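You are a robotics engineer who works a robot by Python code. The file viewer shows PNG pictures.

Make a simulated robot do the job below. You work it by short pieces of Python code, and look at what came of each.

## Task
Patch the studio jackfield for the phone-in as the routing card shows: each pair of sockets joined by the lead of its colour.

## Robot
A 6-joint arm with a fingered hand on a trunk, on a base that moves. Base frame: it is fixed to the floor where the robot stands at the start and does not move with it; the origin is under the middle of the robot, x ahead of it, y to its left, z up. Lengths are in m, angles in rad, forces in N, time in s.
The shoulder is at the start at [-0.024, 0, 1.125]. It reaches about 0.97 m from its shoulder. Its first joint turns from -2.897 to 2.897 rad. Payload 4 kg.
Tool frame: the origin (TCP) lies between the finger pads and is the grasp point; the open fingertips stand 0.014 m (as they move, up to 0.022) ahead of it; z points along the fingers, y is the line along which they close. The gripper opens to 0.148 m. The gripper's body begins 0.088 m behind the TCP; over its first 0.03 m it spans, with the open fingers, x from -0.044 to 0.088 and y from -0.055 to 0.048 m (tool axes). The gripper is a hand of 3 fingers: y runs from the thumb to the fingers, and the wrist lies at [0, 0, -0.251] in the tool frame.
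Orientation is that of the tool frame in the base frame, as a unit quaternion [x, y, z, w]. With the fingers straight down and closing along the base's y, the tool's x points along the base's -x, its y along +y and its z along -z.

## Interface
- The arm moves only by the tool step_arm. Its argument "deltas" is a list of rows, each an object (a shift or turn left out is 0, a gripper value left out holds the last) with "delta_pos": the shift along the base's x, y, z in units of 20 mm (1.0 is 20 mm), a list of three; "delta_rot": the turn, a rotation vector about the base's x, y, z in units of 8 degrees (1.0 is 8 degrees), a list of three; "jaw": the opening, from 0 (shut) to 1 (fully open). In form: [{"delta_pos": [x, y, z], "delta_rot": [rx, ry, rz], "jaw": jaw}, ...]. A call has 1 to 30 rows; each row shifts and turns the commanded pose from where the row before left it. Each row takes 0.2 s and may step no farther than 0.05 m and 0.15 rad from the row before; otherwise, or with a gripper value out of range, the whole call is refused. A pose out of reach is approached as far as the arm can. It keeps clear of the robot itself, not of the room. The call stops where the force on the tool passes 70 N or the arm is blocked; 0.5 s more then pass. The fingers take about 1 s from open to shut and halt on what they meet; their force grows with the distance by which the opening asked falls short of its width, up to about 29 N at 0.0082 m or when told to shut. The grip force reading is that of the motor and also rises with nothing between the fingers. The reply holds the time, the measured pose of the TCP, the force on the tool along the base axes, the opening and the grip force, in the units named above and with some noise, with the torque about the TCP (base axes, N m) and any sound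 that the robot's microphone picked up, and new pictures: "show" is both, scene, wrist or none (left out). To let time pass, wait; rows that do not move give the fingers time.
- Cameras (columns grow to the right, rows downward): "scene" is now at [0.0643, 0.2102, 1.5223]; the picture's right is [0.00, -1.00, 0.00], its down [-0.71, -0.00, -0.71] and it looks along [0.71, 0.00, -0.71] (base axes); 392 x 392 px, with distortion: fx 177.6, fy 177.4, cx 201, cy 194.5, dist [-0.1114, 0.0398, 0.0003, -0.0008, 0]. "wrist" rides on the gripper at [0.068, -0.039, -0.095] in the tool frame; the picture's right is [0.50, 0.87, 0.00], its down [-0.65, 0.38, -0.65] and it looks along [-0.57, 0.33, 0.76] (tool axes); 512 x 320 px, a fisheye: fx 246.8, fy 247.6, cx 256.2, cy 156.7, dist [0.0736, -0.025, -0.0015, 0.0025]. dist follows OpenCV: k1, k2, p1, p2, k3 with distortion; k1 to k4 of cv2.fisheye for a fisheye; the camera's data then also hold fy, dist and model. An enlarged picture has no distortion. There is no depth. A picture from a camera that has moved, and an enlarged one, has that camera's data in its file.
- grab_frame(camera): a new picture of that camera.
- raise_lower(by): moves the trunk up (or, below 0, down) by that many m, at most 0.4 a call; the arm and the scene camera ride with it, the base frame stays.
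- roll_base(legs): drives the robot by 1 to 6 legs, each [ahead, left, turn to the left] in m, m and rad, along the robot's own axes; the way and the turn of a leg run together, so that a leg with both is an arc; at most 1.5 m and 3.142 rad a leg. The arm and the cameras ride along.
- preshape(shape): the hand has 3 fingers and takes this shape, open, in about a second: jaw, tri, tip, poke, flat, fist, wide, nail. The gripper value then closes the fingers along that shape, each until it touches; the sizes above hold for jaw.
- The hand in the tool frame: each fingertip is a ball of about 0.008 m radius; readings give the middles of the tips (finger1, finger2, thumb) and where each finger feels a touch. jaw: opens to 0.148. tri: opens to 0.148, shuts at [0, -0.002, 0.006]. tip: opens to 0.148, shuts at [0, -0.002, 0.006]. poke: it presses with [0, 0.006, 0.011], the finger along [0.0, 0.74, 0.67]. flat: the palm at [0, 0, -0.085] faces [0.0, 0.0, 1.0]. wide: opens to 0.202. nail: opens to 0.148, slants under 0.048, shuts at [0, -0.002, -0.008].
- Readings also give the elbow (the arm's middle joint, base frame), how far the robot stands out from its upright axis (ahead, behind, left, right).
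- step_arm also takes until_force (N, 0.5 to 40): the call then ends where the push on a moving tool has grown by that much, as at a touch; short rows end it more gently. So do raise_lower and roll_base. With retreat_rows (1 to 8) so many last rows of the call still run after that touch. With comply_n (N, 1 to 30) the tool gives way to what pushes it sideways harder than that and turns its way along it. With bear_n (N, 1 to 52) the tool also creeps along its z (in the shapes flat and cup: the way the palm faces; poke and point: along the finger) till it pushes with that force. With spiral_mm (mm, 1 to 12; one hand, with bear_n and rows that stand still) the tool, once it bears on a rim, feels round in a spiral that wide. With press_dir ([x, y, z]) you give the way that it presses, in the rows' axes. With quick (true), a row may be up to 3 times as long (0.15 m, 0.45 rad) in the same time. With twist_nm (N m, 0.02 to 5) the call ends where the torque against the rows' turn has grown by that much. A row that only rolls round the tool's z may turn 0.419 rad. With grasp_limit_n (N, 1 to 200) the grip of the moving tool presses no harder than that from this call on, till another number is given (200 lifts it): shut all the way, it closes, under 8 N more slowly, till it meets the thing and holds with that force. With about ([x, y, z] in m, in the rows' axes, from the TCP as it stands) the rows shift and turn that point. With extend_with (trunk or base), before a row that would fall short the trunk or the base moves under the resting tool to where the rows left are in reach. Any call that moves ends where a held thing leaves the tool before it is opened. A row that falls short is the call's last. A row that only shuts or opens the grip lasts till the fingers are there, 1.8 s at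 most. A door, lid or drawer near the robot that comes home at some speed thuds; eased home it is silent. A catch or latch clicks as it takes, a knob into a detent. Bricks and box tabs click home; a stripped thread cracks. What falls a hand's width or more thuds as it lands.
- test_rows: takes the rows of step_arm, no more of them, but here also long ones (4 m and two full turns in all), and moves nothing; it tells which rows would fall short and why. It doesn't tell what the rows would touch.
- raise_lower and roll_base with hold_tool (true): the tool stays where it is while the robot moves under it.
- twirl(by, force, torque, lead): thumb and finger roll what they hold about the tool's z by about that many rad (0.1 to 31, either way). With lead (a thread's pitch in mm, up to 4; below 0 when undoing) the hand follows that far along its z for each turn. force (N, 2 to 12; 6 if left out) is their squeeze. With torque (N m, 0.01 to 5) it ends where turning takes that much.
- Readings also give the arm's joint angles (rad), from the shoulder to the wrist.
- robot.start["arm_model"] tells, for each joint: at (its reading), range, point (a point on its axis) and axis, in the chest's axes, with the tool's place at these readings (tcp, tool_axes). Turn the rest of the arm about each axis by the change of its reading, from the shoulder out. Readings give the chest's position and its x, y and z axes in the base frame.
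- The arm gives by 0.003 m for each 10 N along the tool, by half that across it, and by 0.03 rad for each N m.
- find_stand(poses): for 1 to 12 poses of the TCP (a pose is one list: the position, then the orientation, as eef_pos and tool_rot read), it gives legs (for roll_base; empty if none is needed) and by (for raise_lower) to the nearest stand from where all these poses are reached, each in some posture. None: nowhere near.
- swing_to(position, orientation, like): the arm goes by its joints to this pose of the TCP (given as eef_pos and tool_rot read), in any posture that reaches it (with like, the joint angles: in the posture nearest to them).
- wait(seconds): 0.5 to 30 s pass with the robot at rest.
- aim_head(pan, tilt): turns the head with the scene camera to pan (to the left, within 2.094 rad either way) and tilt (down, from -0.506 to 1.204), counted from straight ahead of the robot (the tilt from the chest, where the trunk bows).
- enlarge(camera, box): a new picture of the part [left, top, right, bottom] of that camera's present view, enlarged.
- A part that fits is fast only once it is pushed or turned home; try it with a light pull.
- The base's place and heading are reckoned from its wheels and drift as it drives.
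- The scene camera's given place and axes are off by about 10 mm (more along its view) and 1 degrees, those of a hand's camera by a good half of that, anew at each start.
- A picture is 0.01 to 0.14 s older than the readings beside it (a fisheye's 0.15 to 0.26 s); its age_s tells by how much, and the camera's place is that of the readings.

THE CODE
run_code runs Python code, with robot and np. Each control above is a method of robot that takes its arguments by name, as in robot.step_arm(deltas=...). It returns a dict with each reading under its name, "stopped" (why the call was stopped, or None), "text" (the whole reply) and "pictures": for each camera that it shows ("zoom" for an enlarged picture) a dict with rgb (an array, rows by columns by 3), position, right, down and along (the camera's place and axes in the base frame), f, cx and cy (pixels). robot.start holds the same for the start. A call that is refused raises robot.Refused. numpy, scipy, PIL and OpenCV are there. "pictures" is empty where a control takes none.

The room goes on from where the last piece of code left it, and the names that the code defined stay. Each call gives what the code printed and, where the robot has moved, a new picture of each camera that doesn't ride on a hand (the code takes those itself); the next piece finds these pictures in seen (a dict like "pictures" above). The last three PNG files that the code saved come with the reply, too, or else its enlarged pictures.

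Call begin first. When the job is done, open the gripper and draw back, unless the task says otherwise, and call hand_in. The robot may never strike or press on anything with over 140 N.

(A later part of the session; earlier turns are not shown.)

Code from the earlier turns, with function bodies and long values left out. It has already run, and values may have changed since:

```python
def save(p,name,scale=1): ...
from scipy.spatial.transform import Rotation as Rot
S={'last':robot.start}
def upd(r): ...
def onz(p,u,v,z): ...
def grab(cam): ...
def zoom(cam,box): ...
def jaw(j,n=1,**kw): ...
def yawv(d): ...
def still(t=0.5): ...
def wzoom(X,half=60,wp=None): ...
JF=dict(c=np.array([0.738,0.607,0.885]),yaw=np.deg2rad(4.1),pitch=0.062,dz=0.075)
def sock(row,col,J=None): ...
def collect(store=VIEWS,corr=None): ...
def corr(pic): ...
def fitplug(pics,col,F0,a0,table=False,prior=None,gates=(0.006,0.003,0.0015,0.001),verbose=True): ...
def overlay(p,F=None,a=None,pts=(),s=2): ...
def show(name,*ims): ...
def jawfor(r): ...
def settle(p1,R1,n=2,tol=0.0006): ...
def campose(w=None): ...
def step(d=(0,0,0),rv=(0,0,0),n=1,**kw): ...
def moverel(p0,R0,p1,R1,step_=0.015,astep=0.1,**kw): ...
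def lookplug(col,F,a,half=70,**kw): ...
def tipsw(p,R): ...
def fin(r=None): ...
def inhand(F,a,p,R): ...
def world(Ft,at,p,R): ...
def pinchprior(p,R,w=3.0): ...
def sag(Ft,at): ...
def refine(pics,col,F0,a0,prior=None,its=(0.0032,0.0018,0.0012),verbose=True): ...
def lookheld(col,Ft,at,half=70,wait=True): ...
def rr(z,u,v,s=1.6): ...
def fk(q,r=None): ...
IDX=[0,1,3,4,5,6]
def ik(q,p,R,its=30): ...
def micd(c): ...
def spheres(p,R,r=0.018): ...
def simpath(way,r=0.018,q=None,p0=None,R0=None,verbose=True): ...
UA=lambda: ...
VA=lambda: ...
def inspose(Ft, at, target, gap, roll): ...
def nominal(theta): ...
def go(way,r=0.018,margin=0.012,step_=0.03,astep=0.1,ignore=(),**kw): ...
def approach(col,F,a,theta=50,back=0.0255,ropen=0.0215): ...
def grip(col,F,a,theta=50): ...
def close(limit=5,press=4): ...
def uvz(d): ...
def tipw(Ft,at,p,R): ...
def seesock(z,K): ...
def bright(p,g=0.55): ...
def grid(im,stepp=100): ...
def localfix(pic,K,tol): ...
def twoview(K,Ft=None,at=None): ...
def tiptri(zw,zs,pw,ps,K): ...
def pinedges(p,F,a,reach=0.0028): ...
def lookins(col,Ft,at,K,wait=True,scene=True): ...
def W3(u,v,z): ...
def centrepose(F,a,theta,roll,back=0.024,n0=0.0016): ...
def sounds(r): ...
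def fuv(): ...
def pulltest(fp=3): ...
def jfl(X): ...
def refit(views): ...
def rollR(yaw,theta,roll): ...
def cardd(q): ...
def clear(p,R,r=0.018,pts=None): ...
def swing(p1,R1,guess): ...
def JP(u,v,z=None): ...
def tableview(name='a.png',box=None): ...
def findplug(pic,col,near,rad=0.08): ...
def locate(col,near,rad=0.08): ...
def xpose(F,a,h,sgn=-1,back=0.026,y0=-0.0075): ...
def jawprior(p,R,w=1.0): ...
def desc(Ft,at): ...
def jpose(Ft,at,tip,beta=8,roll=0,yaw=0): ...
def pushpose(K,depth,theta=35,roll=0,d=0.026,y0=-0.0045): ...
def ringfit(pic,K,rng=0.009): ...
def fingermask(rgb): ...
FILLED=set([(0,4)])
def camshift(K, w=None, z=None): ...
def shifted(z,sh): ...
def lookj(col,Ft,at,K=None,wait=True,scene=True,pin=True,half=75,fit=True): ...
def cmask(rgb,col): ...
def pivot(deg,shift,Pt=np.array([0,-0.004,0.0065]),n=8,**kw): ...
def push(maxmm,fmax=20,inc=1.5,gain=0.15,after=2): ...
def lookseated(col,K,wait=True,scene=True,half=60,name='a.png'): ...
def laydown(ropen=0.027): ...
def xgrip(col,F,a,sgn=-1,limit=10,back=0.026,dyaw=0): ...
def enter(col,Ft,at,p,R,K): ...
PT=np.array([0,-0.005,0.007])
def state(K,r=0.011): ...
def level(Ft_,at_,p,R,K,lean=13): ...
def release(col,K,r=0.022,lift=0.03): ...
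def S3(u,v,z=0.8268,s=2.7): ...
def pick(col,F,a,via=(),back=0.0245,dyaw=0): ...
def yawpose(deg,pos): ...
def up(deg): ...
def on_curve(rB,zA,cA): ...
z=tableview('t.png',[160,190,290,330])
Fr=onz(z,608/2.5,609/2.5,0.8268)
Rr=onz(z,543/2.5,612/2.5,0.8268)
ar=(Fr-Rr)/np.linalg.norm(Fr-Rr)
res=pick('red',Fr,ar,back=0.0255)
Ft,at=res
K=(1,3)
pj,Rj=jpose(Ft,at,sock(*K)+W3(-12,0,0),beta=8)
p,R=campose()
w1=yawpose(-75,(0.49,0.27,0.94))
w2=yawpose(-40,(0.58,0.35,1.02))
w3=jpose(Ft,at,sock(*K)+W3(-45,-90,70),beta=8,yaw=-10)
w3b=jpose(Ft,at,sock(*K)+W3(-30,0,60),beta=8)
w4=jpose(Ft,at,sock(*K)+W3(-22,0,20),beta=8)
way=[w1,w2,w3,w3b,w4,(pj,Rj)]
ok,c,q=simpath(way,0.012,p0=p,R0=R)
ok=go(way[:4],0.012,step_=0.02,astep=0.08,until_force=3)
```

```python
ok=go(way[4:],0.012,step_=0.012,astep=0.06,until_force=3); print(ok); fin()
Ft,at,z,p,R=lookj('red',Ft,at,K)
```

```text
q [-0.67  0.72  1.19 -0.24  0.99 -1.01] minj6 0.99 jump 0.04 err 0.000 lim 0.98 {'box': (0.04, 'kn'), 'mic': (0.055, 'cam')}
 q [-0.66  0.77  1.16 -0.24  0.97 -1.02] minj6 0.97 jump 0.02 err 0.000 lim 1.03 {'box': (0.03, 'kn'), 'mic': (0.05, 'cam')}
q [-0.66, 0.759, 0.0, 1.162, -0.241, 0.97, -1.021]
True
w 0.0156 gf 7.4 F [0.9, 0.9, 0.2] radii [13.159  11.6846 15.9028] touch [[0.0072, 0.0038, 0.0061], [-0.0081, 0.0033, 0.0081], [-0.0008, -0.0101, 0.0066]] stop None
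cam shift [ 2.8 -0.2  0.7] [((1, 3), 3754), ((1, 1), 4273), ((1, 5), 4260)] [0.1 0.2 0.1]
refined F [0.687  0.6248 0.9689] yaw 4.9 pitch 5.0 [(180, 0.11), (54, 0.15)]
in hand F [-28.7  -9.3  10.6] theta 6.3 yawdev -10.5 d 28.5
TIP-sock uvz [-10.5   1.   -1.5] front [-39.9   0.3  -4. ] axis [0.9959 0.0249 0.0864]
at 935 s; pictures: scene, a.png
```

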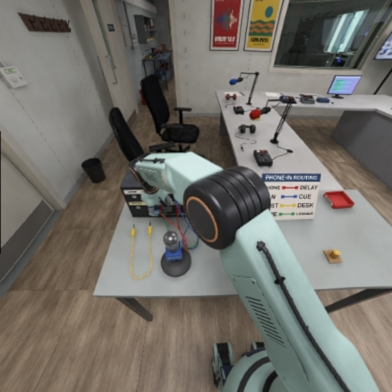

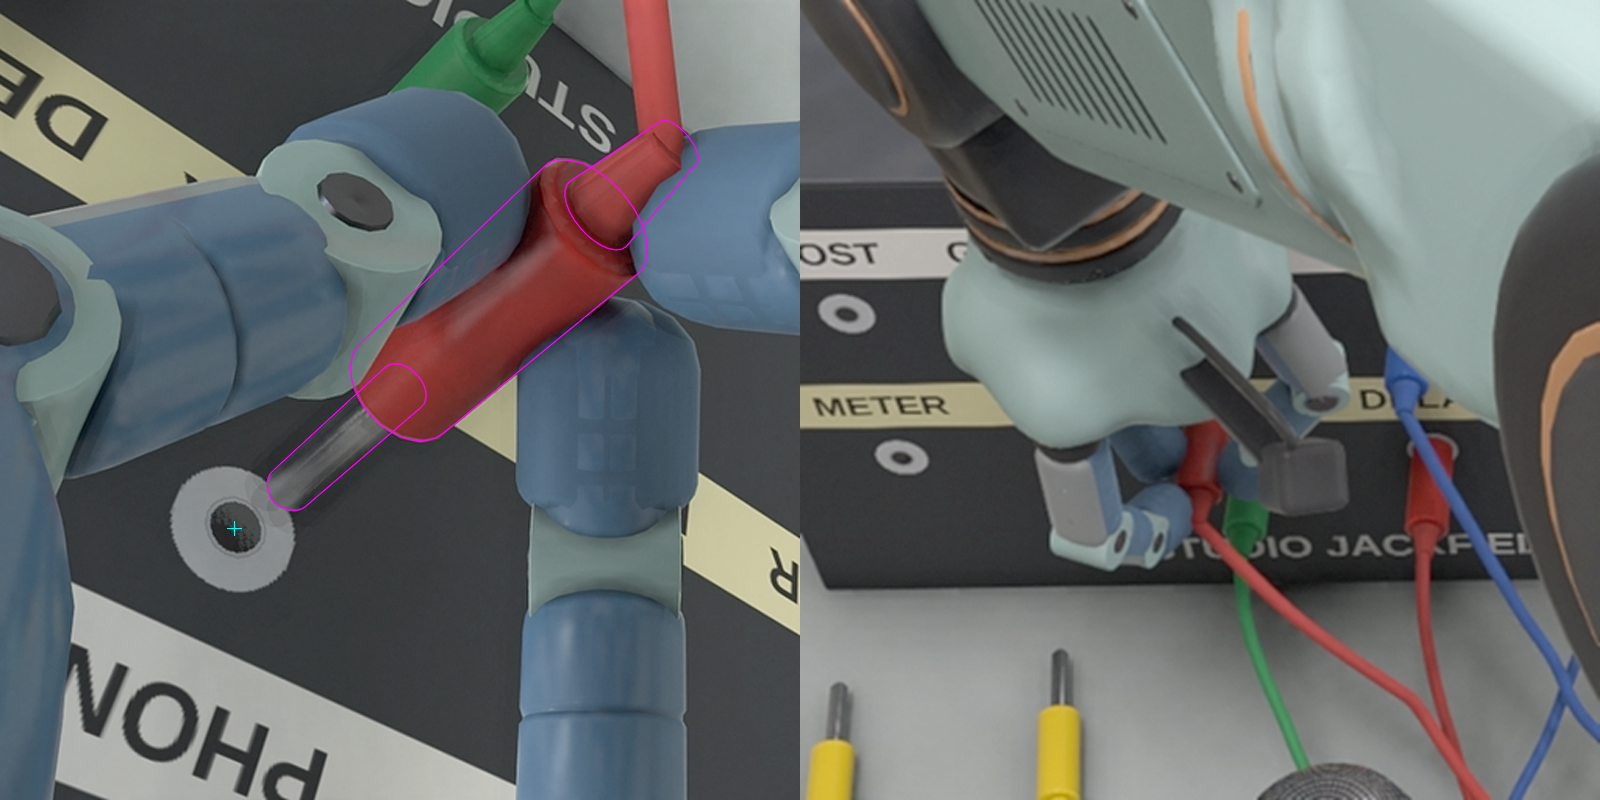

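```python
Ft_,at_,p,R=enter('red',Ft,at,p,R,K)
state(K)
```

```text
cam shift [ 2.5 -1.7  0.7] [((1, 3), 3154), ((1, 1), 4276), ((1, 5), 4271)] [0.  0.1 0.1]
in hand F [-28.7  -9.3  10.6] theta 6.3 yawdev -10.5 d 28.5
TIP-sock uvz [-2.2  0.3 -0.2] front [-31.6  -0.4  -2.8] axis [0.9961 0.024  0.0852]
w 0.0156 gf 6.5 F [-0.7, 0.2, -0.8] radii [13.3544 11.6846 15.9028] touch [[0.0072, 0.0038, 0.0068], [-0.0081, 0.003, 0.0062], [-0.0011, -0.0113, 0.0062]] stop None
cam shift [ 0.9 -0.6  0.1] [((1, 3), 3299), ((1, 1), 4261), ((1, 5), 4296)] [0.1 0.2 0.1]
in hand F [-28.9  -9.4  11. ] theta 6.5 yawdev -11.0 d 28.7
TIP-sock uvz [4.6 0.1 0.9] front [-24.8  -0.3  -1.5] axis [0.9966 0.0137 0.0815]
[-0.2 -0.2 -0.1]
pinch [-55.1  -1.4  -3.2] lean 11.1 {'box': (0.015, 'kn'), 'mic': (0.065, 'cam')} j6 1.007 F [-0.2 -0.2 -0.1]
at 940 s; pictures: scene, a.png
```

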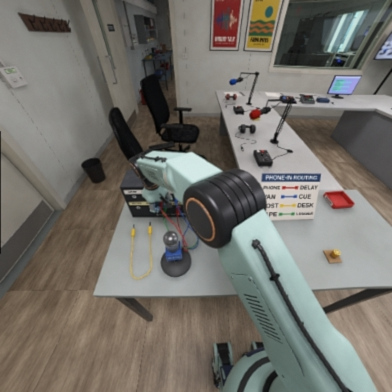

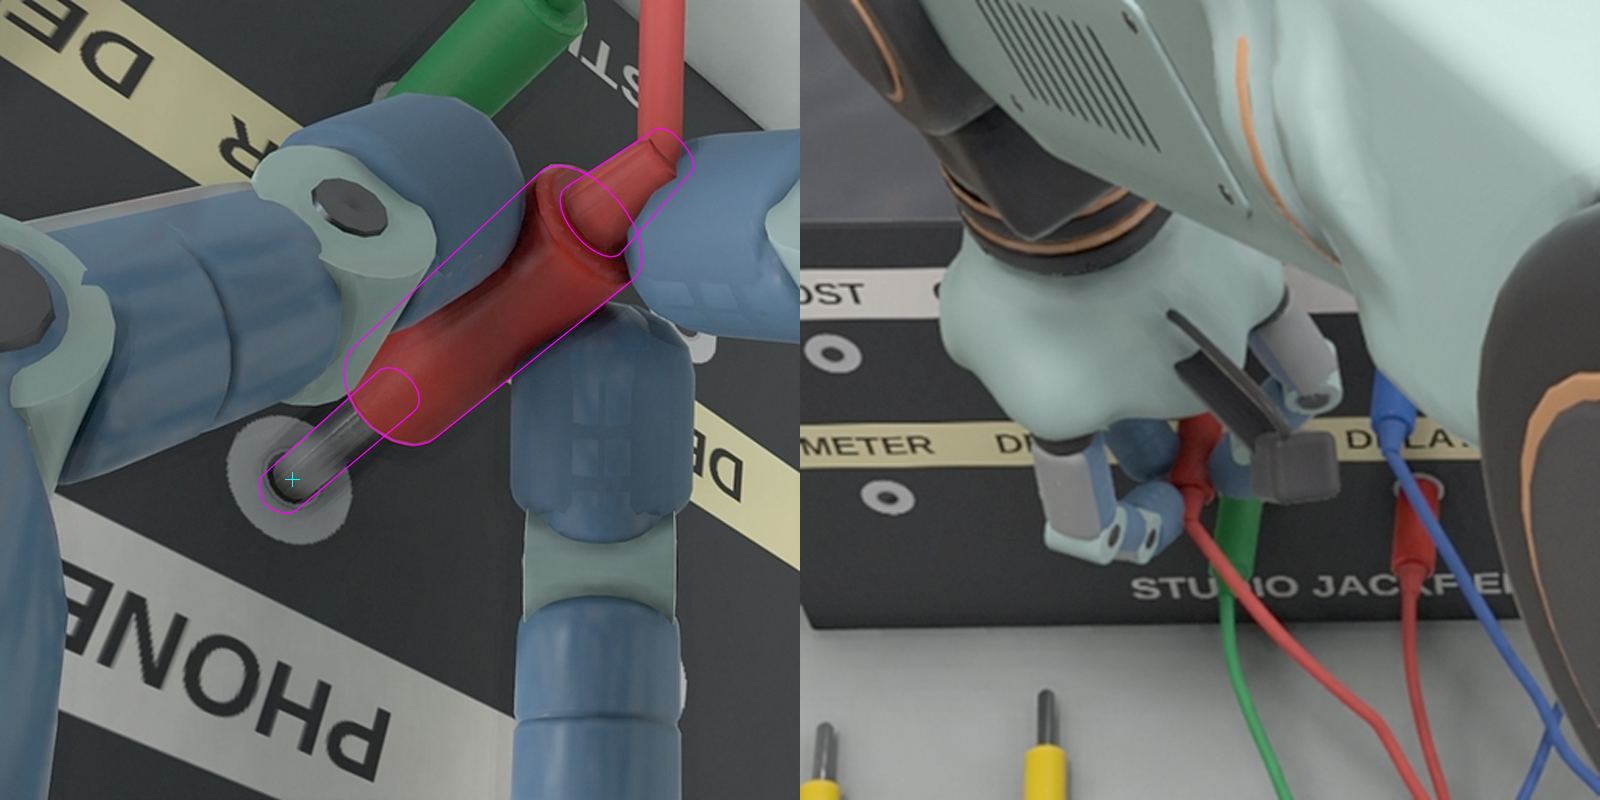

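```python
step(W3(2,0,0),n=3,until_force=2.5)
level(Ft_,at_,p,R,K)
jaw(0.0,3,grasp_limit_n=14)
push(6,fmax=12); state(K)
Ft_,at_,z,p,R=lookj('red',Ft_,at_,K,pin=False,fit=False)
```

```text
pinch off [-52.7  -0.7  -3.8]
w 0.0132 gf 9.9 F [-1.72, -0.38, -0.63] radii [10.5418 11.1665 16.6148] touch [[0.0062, 0.0043, 0.0062], [-0.0062, 0.002, 0.0112], [-0.0014, -0.0115, 0.0079]] stop None
pinch [-51.6  -0.9   2. ] lean 24.0 {'box': (0.023, 'kn'), 'mic': (0.043, 'cam')} j6 0.735 F [-1.7 -0.3 -0.6]
1.5 [-4.2  0.6 -0.1] gf 13.8 w 0.0134 [] 
3.0 [-2.5  0.4 -0.4] gf 14.3 w 0.0134 [] 
4.5 [-2.8  1.  -0.3] gf 13.9 w 0.0134 [] 
6.0 [-3.2  0.5 -0.6] gf 14.1 w 0.0134 [] 
pinch [-43.7  -1.1   2.2] lean 24.0 {'box': (0.015, 'kn'), 'mic': (0.05, 'cam')} j6 0.744 F [-3.2  0.5 -0.6]
cam shift [-0.7 -0.5  0.7] [((1, 1), 4211), ((1, 5), 4348)] [0.4 0.4]
in hand F [-28.9  -9.4  11. ] theta 6.5 yawdev -11.0 d 28.7
TIP-sock uvz [12.   0.4 19.9] front [-16.1   0.   10.9] axis [0.9528 0.0135 0.3033]
at 950 s; pictures: scene, a.png
```

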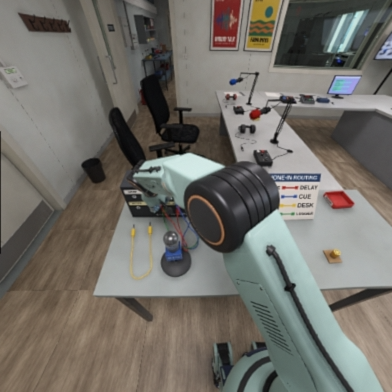

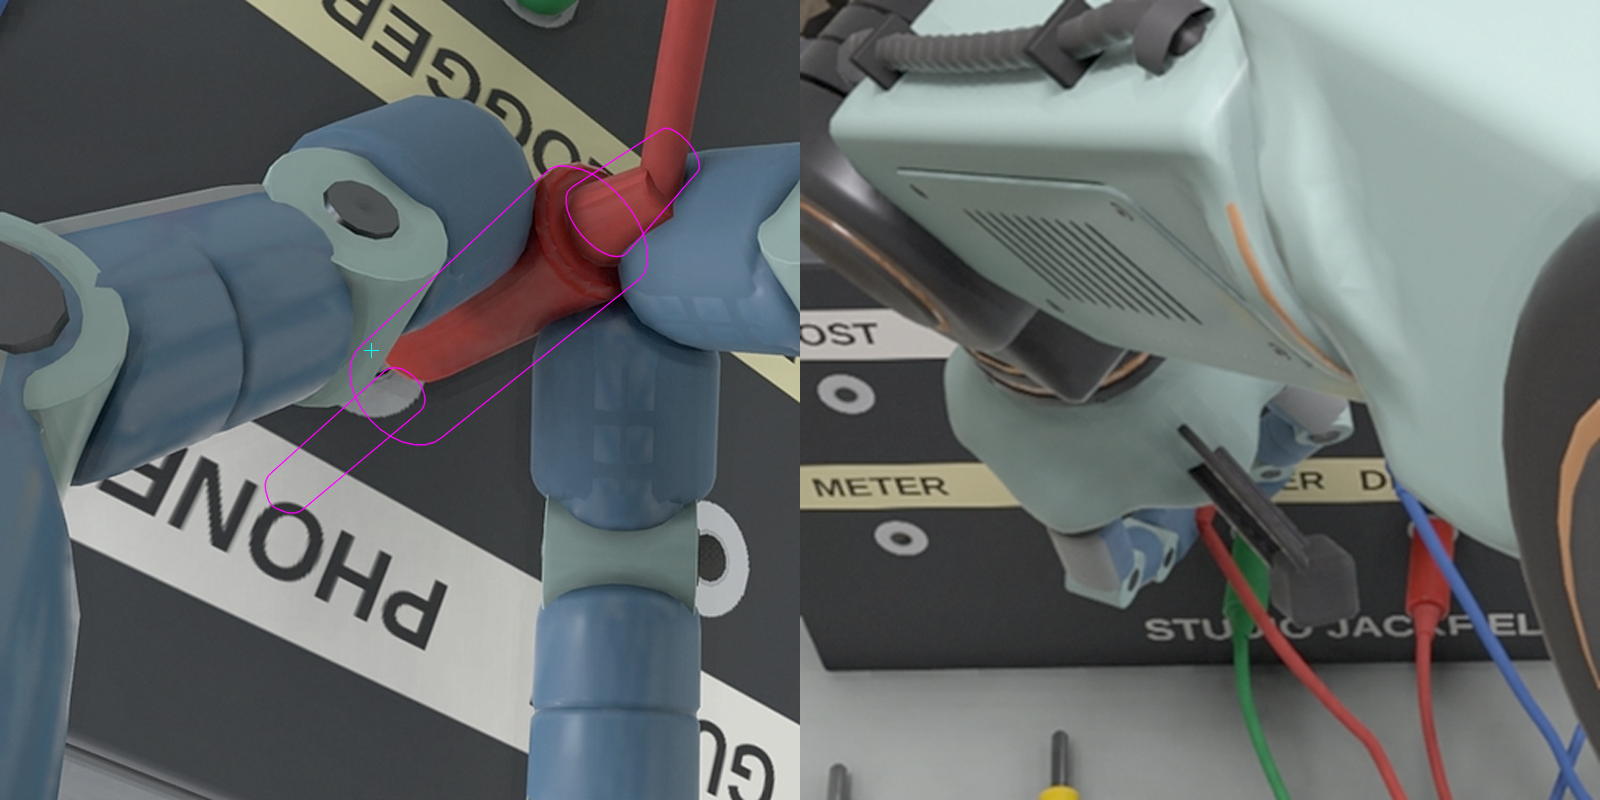

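```python
pivot(7,W3(0,0,-0.7),PT,until_force=6); still(); fin(); state(K)
jaw(0.0,3,grasp_limit_n=18)
sn=push(20,fmax=17); state(K); fin()
Ft_,at_,z,p,R=lookj('red',Ft_,at_,K,pin=False,fit=False)
```

```text
w 0.0135 gf 9.7 F [-0.55, 0.1, 0.15] radii [10.5119 10.8227 16.5003] touch [[0.005, 0.0047, 0.0051], [-0.0035, 0.0045, 0.0084], [0.0004, -0.0116, 0.0069]] stop None
pinch [-44.8  -1.7   1.7] lean 31.2 {'box': (0.023, 'kn'), 'mic': (0.036, 'cam')} j6 0.628 F [-0.5  0.1  0.2]
1.5 [-5.1 -0.2  1.7] gf 18.2 w 0.0127 [] 
3.0 [-8.5  0.3  0.4] gf 18.3 w 0.0129 [] 
4.5 [-9.4 -0.5  0.3] gf 17.8 w 0.0129 [] 
6.0 [-11.8  -1.5   0.8] gf 18.0 w 0.013 [] 
7.5 [-11.9  -0.1  -0.1] gf 17.6 w 0.013 [] 
9.0 [-9.8  1.1  0.1] gf 18.0 w 0.013 [] 
10.5 [-9.5  0.9 -0.8] gf 17.8 w 0.013 [] 
12.0 [-9.5 -0.6  0.6] gf 17.5 w 0.013 [] 
13.5 [-11.4  -1.    0.9] gf 18.1 w 0.013 [] 
15.0 [-10.3   0.5   0.8] gf 17.7 w 0.013 [] 
16.5 [-11.5  -0.6   1.2] gf 18.5 w 0.013 ['heard: snap'] 
18.0 [-13.2  -0.8   0.3] gf 17.9 w 0.013 [] 
19.5 [-16.4   0.4  -0.4] gf 17.4 w 0.0131 [] 
pinch [-32.5  -1.9   3.4] lean 30.8 {'box': (0.01, 'kn'), 'mic': (0.049, 'cam')} j6 0.648 F [-16.4   0.4  -0.4]
w 0.0131 gf 17.4 F [-16.42, -0.64, -0.37] radii [11.3811 10.4709 13.7004] touch [[0.0038, 0.0058, 0.006], [-0.0016, 0.005, 0.0084], [0.0, -0.0093, 0.0075]] stop None
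cam shift [ 1.3 -0.1 -0.9] [((1, 2), 4204), ((1, 1), 3996), ((1, 5), 4409)] [0.2 0.4 0.5]
in hand F [-28.9  -9.4  11. ] theta 6.5 yawdev -11.0 d 28.7
TIP-sock uvz [22.9  0.2 26.3] front [-4.  -0.3 14.1] axis [0.9107 0.015  0.4128]
at 968 s; pictures: scene, a.png
```

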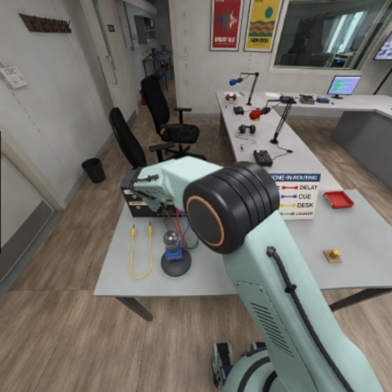

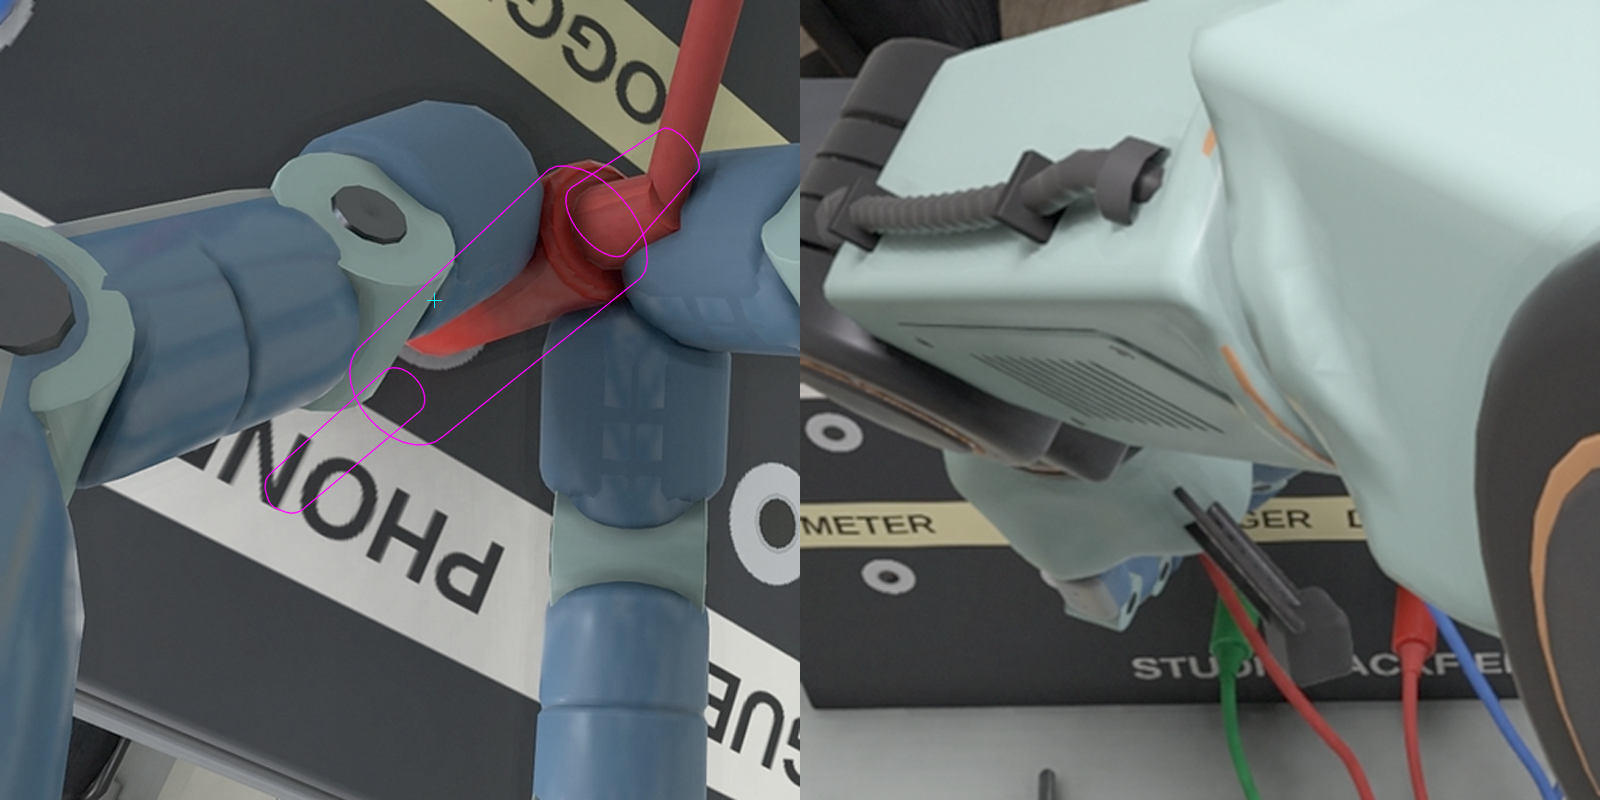

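```python
out=release('red',K); print(FILLED)
```

```text
pull [-13.1   1.4   1.2] []
pull [-10.2  -0.6   1.2] []
pull [-5.7 -0.2  1.6] []
pull [-1.3  1.2  1.8] []
pull [1.9 1.2 1.3] []
w 0.0279 gf 0.2 F [0.21, 0.31, 0.42] radii [22.6824 22.6418 21.4021] touch None stop None
 q [-0.71  0.63  1.4  -0.69  0.68 -0.63] minj6 0.66 jump 0.03 err 0.000 lim 1.16 {'box': (0.014, 'mid'), 'mic': (0.049, 'cam')}
 q [-0.66  0.7   1.13 -0.28  1.01 -1.02] minj6 0.75 jump 0.13 err 0.000 lim 1.00 {'box': (0.02, 'mid'), 'mic': (0.062, 'cam')}
q [-0.667, 0.709, 0.0, 1.114, -0.279, 1.016, -1.018]
cam shift [2.4 0.3 0.7] [((1, 2), 4177), ((1, 1), 4342), ((1, 5), 4278)] [0.  0.1 0.1]
front [-1.3 -0.1  0.2] depth 28.2 (scan 29.4) axis [ 0.9996  0.0239 -0.0141]
{(0, 4), (0, 3), (1, 4), (0, 5), (1, 6), (1, 3)}
at 978 s; pictures: scene, a.png
```

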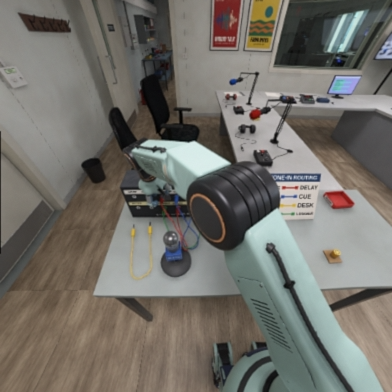

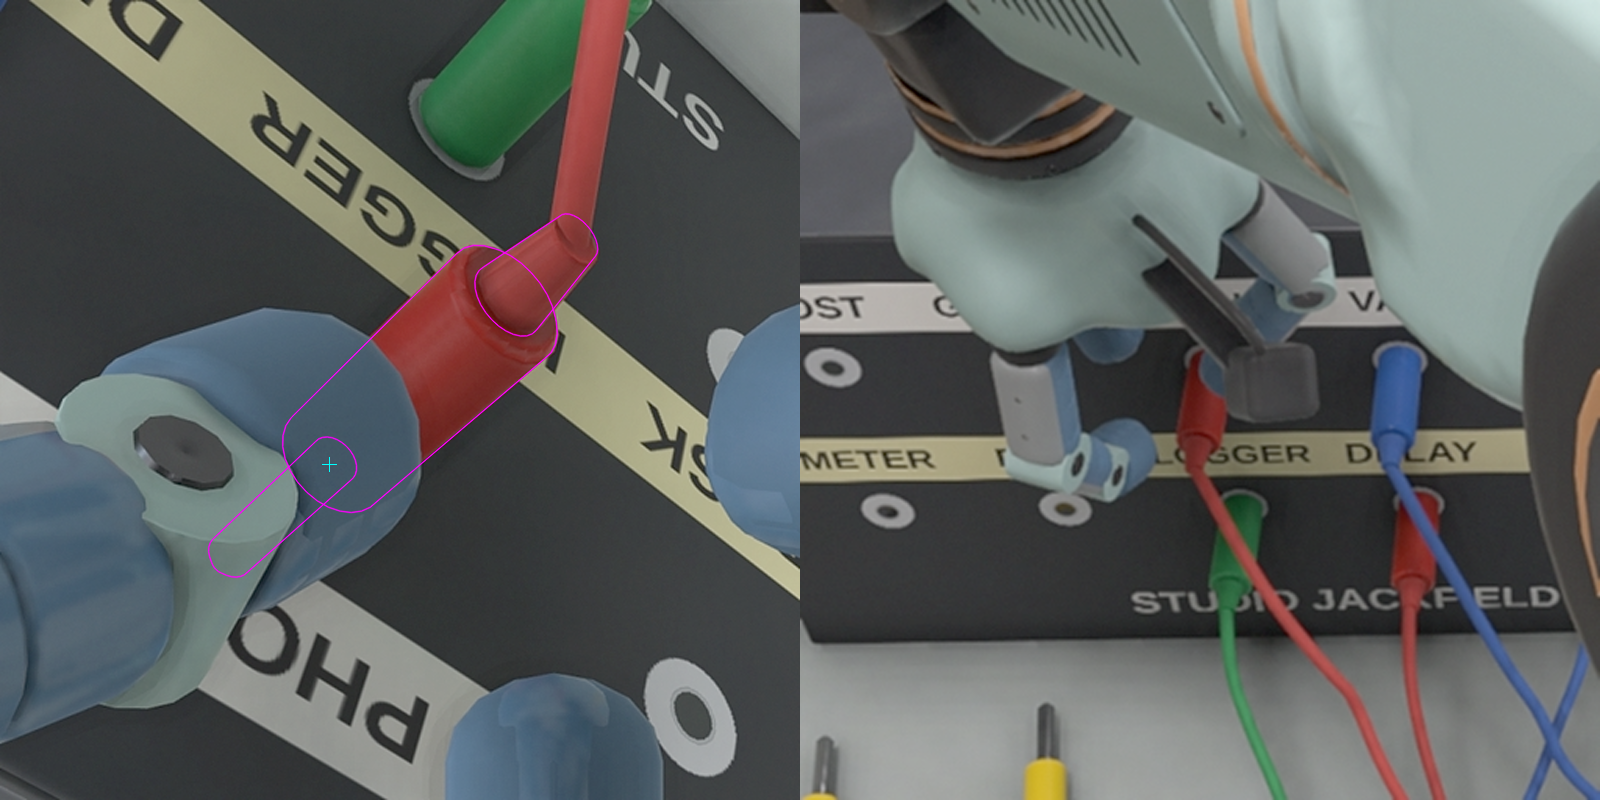

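```python
p,R=campose()
pD=JP(-0.075,0.115,0.965)
ok=go([(p+W3(-20,0,40),R),(JP(-0.075,0.115,1.06),R),(pD,R)],0.022,until_force=4,step_=0.015)
still(); w=grab('wrist')
z1=wzoom(sock(0,2),30,w); z2=wzoom(sock(0,1),30,w); z3=wzoom(sock(1,1),30,w)
show('a.png',overlay(bright(z1,0.7),s=1),overlay(bright(z2,0.7),s=1),overlay(bright(z3,0.7),s=1))
save(w,'w.png',2)
```

```text
q [-0.69  0.63  1.16 -0.28  1.06 -1.  ] minj6 1.04 jump 0.04 err 0.000 lim 0.94 {'box': (0.043, 'tip')}
 q [-0.78  0.84  0.79 -0.29  1.24 -0.96] minj6 1.10 jump 0.12 err 0.000 lim 0.75 {'box': (0.054, 'tip')}
 q [-0.77  0.9   0.94 -0.31  1.03 -0.9 ] minj6 1.03 jump 0.06 err 0.000 lim 0.80 {'box': (0.034, 'kn'), 'mic': (0.074, 'cam')}
q [-0.77, 0.901, 0.0, 0.941, -0.316, 1.026, -0.897]
at 988 s; pictures: scene, a.png, w.png
```

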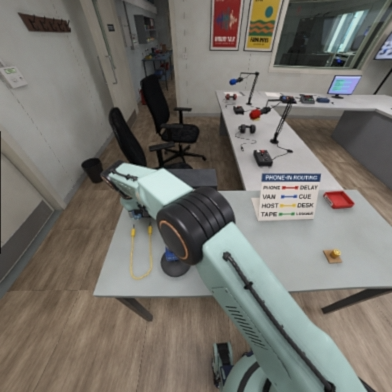

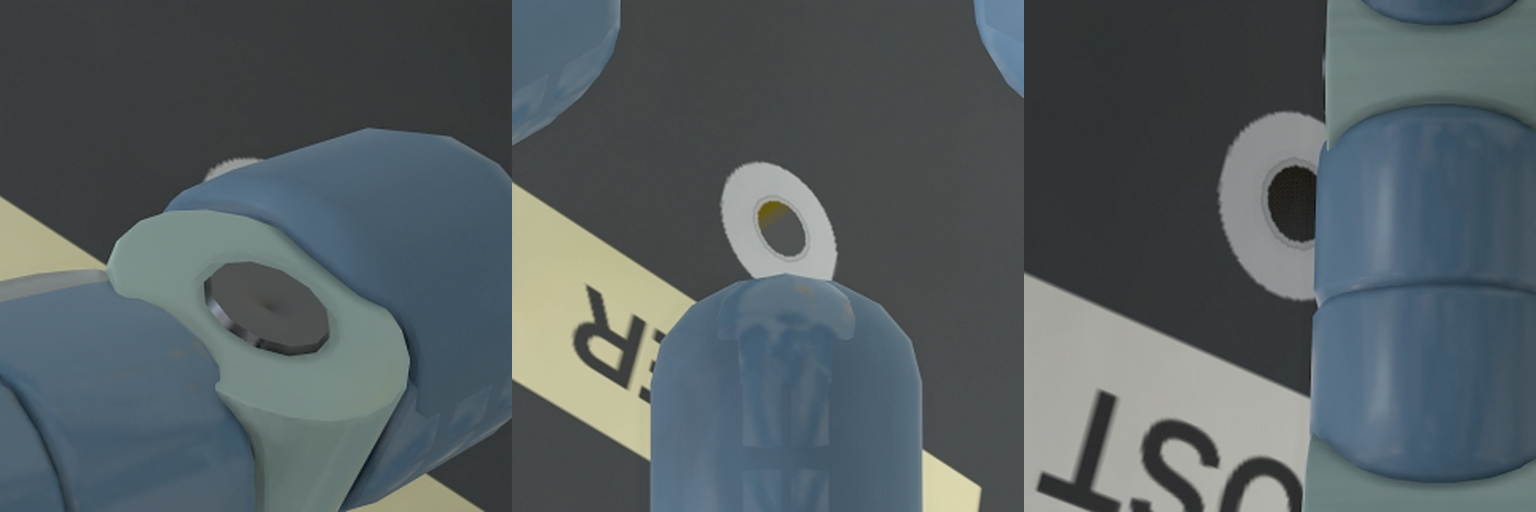

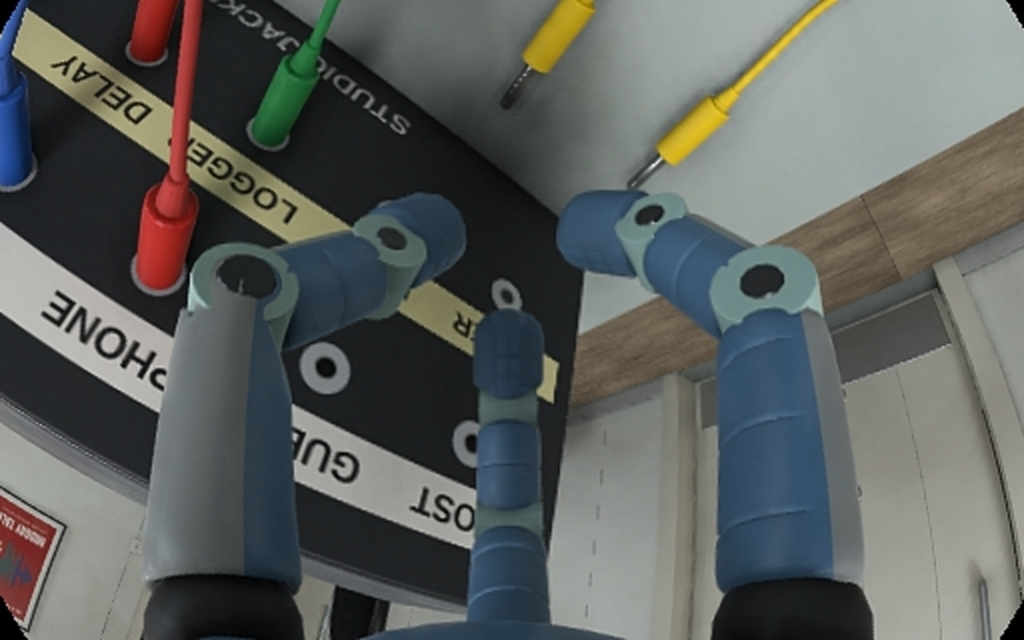

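```python
zz=corr(zoom('wrist',[235,0,375,140]))
c=findplug(zz,'yellow',np.array([0.63,0.73,0.827]),0.09); print([(F.round(4),round(np.rad2deg(np.arctan2(a[1],a[0])),1)) for F,a in c])
Y=[fitplug([zz],'yellow',F,a,table=True) for F,a in c]
q=np.array(S['last']['joint angles'])
for F,a in Y:
    p1,R1=xpose(F,a,0,back=0.0255); print(uvz(F-JP(0,0,0.82))); ok,c_,q_=simpath([(p1,R1)],0.028); print(c_)
Ft0,at0=Ft,at
for K_ in [(0,2),(1,1)]:
    pj,Rj=jpose(Ft0,at0,sock(*K_)+W3(-12,0,0),beta=8)
    ok,c_,q_=simpath([(pj,Rj)],0.012); print(K_,c_)
    for lean in (25,34):
      for uu in (-52,-30):
        l0=np.rad2deg(np.arcsin(Rj.apply([0,0,1])@UA())); R1=Rot.from_rotvec(-VA()*np.deg2rad(lean-l0))*Rj; p1=sock(*K_)+W3(uu,0,0)-R1.apply(PT)
        q1,e,pts=ik(q_,p1,R1); print(lean,uu,q1[IDX].round(2),round(e,4),{k:v for k,v in clear(p1,R1,0.011,pts).items() if k in('box','mic')})
```

```text
[(array([0.6577, 0.6971, 0.8268]), np.float64(13.3)), (array([0.6391, 0.7744, 0.8268]), np.float64(14.2))]
fit F [0.6568 0.6969 0.8268] yaw 13.2 pitch 0.0 n [355] rms 0.14 mm
fit F [0.6387 0.7739 0.8268] yaw 13.3 pitch 0.0 n [297] rms 0.20 mm
[-65.7 106.1   6.8]
 q [-0.7   1.2   0.68 -0.09  1.16 -1.02] minj6 1.04 jump 0.07 err 0.000 lim 0.64 {'table': (-0.001, 'tip'), 'box': (0.032, 'kn'), 'mic': (0.054, 'cam')}
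{'table': (-0.001, 'tip'), 'box': (0.032, 'kn'), 'mic': (0.054, 'cam'), 'card': (0.43, 'fore'), 'cap': (0.668, 'fore')}
[-79.  184.1   6.8]
 q [-0.79  1.43  0.2  -0.09  1.4  -0.95] minj6 1.06 jump 0.35 err 0.027 lim 0.17 {'table': (-0.001, 'tip'), 'box': (0.034, 'kn'), 'mic': (0.063, 'fore')}
{'table': (-0.001, 'tip'), 'box': (0.034, 'kn'), 'mic': (0.063, 'fore'), 'card': (0.468, 'fore'), 'cap': (0.69, 'fore')}
 q [-0.74  0.96  1.02 -0.32  0.9  -0.86] minj6 0.90 jump 0.05 err 0.000 lim 0.94 {'table': (0.06, 'tip'), 'box': (0.032, 'kn'), 'mic': (0.055, 'cam')}
(0, 2) {'table': (0.06, 'tip'), 'box': (0.032, 'kn'), 'mic': (0.055, 'cam'), 'card': (0.456, 'kn'), 'cap': (0.696, 'fore')}
25 -52 [-0.77  0.91  1.15 -0.59  0.73 -0.63] 0.0 {'box': (0.023, 'kn'), 'mic': (0.053, 'cam')}
25 -30 [-0.74  0.96  1.05 -0.55  0.77 -0.7 ] 0.0001 {'box': (0.001, 'kn'), 'mic': (0.068, 'cam')}
34 -52 [-0.8   0.88  1.3  -0.93  0.63 -0.28] 0.0002 {'box': (0.032, 'kn'), 'mic': (0.041, 'cam')}
34 -30 [-0.78  0.92  1.21 -0.88  0.64 -0.37] 0.0001 {'box': (0.01, 'kn'), 'mic': (0.057, 'cam')}
 q [-0.82  1.1   0.53 -0.29  1.26 -0.9 ] minj6 1.12 jump 0.25 err 0.000 lim 0.50 {'box': (0.032, 'kn')}
(1, 1) {'table': (0.132, 'tip'), 'box': (0.032, 'kn'), 'mic': (0.095, 'cam'), 'card': (0.49, 'fore'), 'cap': (0.725, 'fore')}
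25 -52 [-0.84  0.99  0.77 -0.49  1.02 -0.74] 0.0 {'box': (0.023, 'kn'), 'mic': (0.116, 'cam')}
25 -30 [-0.82  1.08  0.6  -0.45  1.1  -0.81] 0.0001 {'box': (0.001, 'kn'), 'mic': (0.128, 'cam')}
34 -52 [-0.88  0.92  0.99 -0.73  0.86 -0.5 ] 0.0 {'box': (0.032, 'kn'), 'mic': (0.109, 'cam')}
34 -30 [-0.86  0.97  0.88 -0.69  0.89 -0.57] 0.0002 {'box': (0.01, 'kn'), 'mic': (0.119, 'cam')}
at 988 s; pictures: 1676_zoom.png
```

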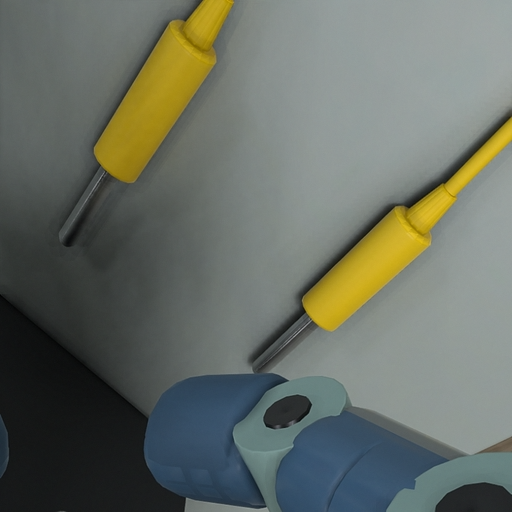

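```python
Yuv=[((F-JF['c'])@UA(),(F-JF['c'])@VA()) for F,a in Y]
p,R=campose()
ok=go([(JP(-0.085,0.10,1.09),R),(JP(-0.12,-0.13,1.11),R)],0.022,until_force=4)
r=upd(robot.roll_base(legs=[[0,0.19,0]])); print(r['text'][:900])
print(campose()[0])
```

```text
q [-0.78  0.75  0.87 -0.29  1.25 -0.96] minj6 1.06 jump 0.04 err 0.000 lim 0.76 {'box': (0.035, 'kn')}
 q [-0.48  0.24  1.65 -0.22  0.91 -1.21] minj6 0.91 jump 0.12 err 0.000 lim 0.82 {}
q [-0.478, 0.236, 0.0, 1.642, -0.218, 0.915, -1.213]
clock: 1006.3
eef_pos: [0.6076, 0.6431, 1.1132]
tool_rot: [-0.134, 0.982, -0.01, 0.131]
force: [-0.3, 0.4, 0.7]
wrist_torque: [-0.04, 0.03, 0.01]
width: 0.0279
grip_force: 0.1
shape: jaw
fingertips: [[0.0195, 0.011, 0.0059], [-0.0199, 0.0108, 0.0054], [0.0003, -0.0214, 0.0062]]
joint angles: [-0.478, 0.236, 0.0, 1.642, -0.22, 0.916, -1.211]
elbow: [0.2623, 0.4665, 1.4636]
trunk travel left (down, up): [-0.275, 0.042]
robot x, y, heading: [0.1285, 0.4034, 0.05]
stands out: [0.531, 0.278, 0.335, 0.26]
chest position: [0.0761, 0.4014, 1.1304]
chest axes: [[0.9901, 0.0469, -0.1322], [-0.0474, 0.9989, -0.0002], [0.1321, 0.0065, 0.9912]]
head pan, tilt: [0.002, 0.784]
[0.6083 0.6413 1.1113]
at 1006 s; pictures: scene
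```

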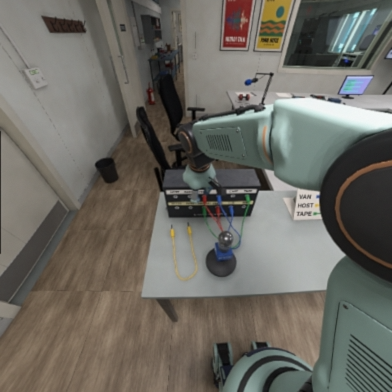

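```python
V2=[]
p,R=campose()
w=collect(V2,corr)
ok=go([(JP(-0.11,0.11,1.08),R)],0.022,until_force=4); w=collect(V2,corr)
ok=go([(JP(-0.10,0.17,1.01),R)],0.022,until_force=4); w=collect(V2,corr)
save(w,'w.png',2)
JF0=dict(JF); refit(V2); print(JF)
```

```text
view 1 rings [(0, 2), (1, 1), (1, 2), (1, 5)]
 q [-0.57  0.36  1.57 -0.26  0.89 -1.1 ] minj6 0.89 jump 0.04 err 0.000 lim 0.94 {}
q [-0.571, 0.347, 0.0, 1.569, -0.264, 0.901, -1.093]
view 2 rings [(0, 1), (0, 2), (1, 1), (1, 5)]
 q [-0.64  0.54  1.48 -0.31  0.82 -0.97] minj6 0.82 jump 0.05 err 0.000 lim 1.01 {'box': (0.062, 'kn')}
q [-0.642, 0.545, 0.0, 1.473, -0.316, 0.824, -0.972]
view 3 rings [(0, 2), (1, 2)]
shift [-0.8003 -2.7647  0.1084] yaw 3.4970372274060866 rms 0.8008467385252866
{'c': array([0.728 , 0.5922, 0.898 ]), 'yaw': np.float64(0.06103481368304989), 'pitch': np.float64(0.06406369316919439), 'dz': np.float64(0.0750018462975747)}
at 1015 s; pictures: scene, w.png
```

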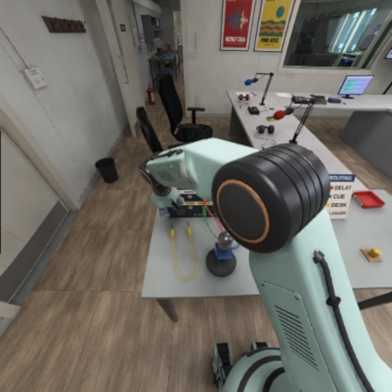

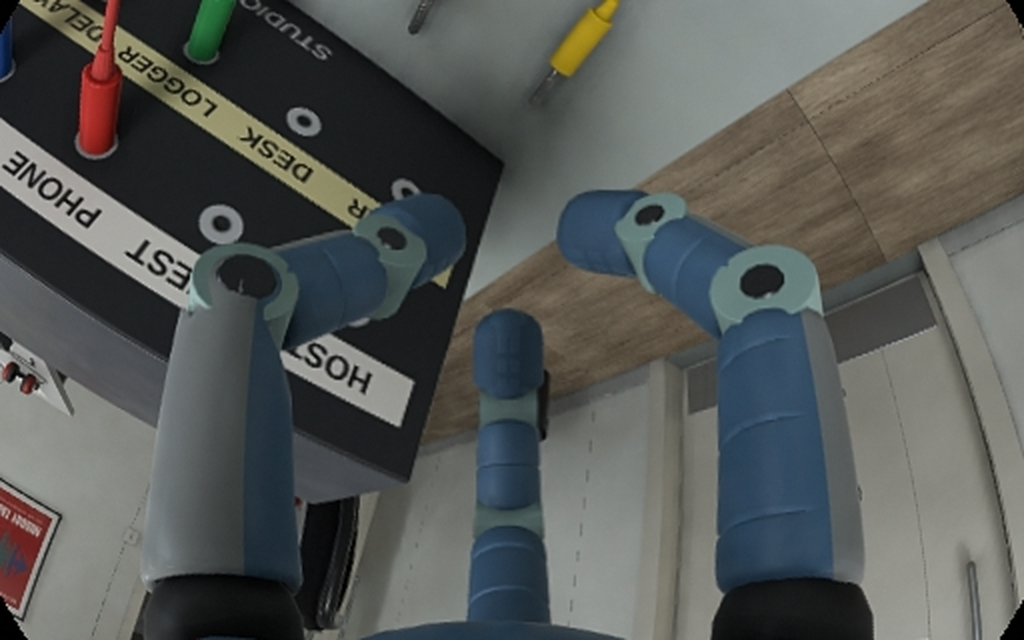

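```python
Y2=JP(Yuv[0][0],Yuv[0][1],0.8268); aY2=yawv(13.2)
Y1=JP(Yuv[1][0],Yuv[1][1],0.8268); aY1=yawv(13.3)
res=pick('yellow',Y2,aY2,back=0.0255)
print(res)
```

```text
q [-0.47  0.73  1.4  -0.08  0.9  -1.24] minj6 0.82 jump 0.06 err 0.000 lim 1.10 {'table': (0.074, 'tip'), 'box': (0.038, 'kn'), 'mic': (0.067, 'cam')}
q [-0.466, 0.724, 0.0, 1.398, -0.072, 0.904, -1.248]
[(array([0.6578, 0.6952, 0.8268]), np.float64(13.3))]
fit F [0.6567 0.6947 0.8268] yaw 12.8 pitch -0.0 n [260] rms 0.21 mm
 q [-0.47  0.81  1.39 -0.08  0.82 -1.23] minj6 0.82 jump 0.04 err 0.000 lim 1.14 {'table': (0.029, 'tip'), 'box': (0.037, 'kn'), 'mic': (0.059, 'cam')}
q [-0.469, 0.799, 0.0, 1.401, -0.086, 0.82, -1.225]
fit F [0.6563 0.695  0.8268] yaw 13.3 pitch -0.0 n [396] rms 0.17 mm
move [ -0.   -1.5 -11.3]
fit F [0.6545 0.6949 0.8268] yaw 13.5 pitch -0.0 n [242] rms 0.18 mm
move [ -1.1   0.  -11.3]
w 0.0396 gf 0.1 F [-0.8, 0.5, 0.7] radii [27.1155 28.4185 28.1028] touch [[0.0251, 0.0096, 0.0151], None, None] stop stopped in row 10: the force on the tool changed by as much as was asked; the commanded pose now lies on the row's line, as far along as the tool got
tip height 0.0003605009164157069
w 0.0184 gf 3.7 F [-0.12, 0.1, 0.64] radii [13.     12.881  17.6011] touch [[0.0074, 0.0033, 0.0054], [-0.01, 0.0012, 0.0074], [-0.0012, -0.0117, 0.0073]] stop None
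w 0.0171 gf 7.4 F [-0.21, -0.24, 0.2] radii [13.     12.8701 17.6011] touch [[0.008, 0.0032, 0.006], [-0.01, 0.0011, 0.0062], [-0.0014, -0.0119, 0.0074]] stop None
w 0.0163 gf 7.7 F [0.2, 0.5, -0.3] radii [12.8351 12.5032 17.8003] touch [[0.008, 0.0023, 0.0072], [-0.0101, 0.0012, 0.0062], [-0.0012, -0.0125, 0.0073]] stop None
in hand F [-28.   -9.9   8.7] theta 3.0 yawdev -7.9 d 27.8
refined F [0.6555 0.6902 0.8533] yaw 5.4 pitch -1.3 [(135, 0.27), (77, 0.09)]
in hand F [-28.1  -9.9   8.3] theta 1.5 yawdev -8.3 d 27.8
w 0.0163 gf 9.0 F [-0.09, -0.35, -0.04] radii [12.8351 12.5032 17.8003] touch [[0.0078, 0.0024, 0.0066], [-0.0097, 0.0013, 0.006], [-0.0009, -0.0116, 0.0074]] stop None
(array([-0.0281, -0.0099,  0.0083]), array([-0.9891, -0.1449,  0.0256]))
at 1029 s; pictures: scene, a.png
```

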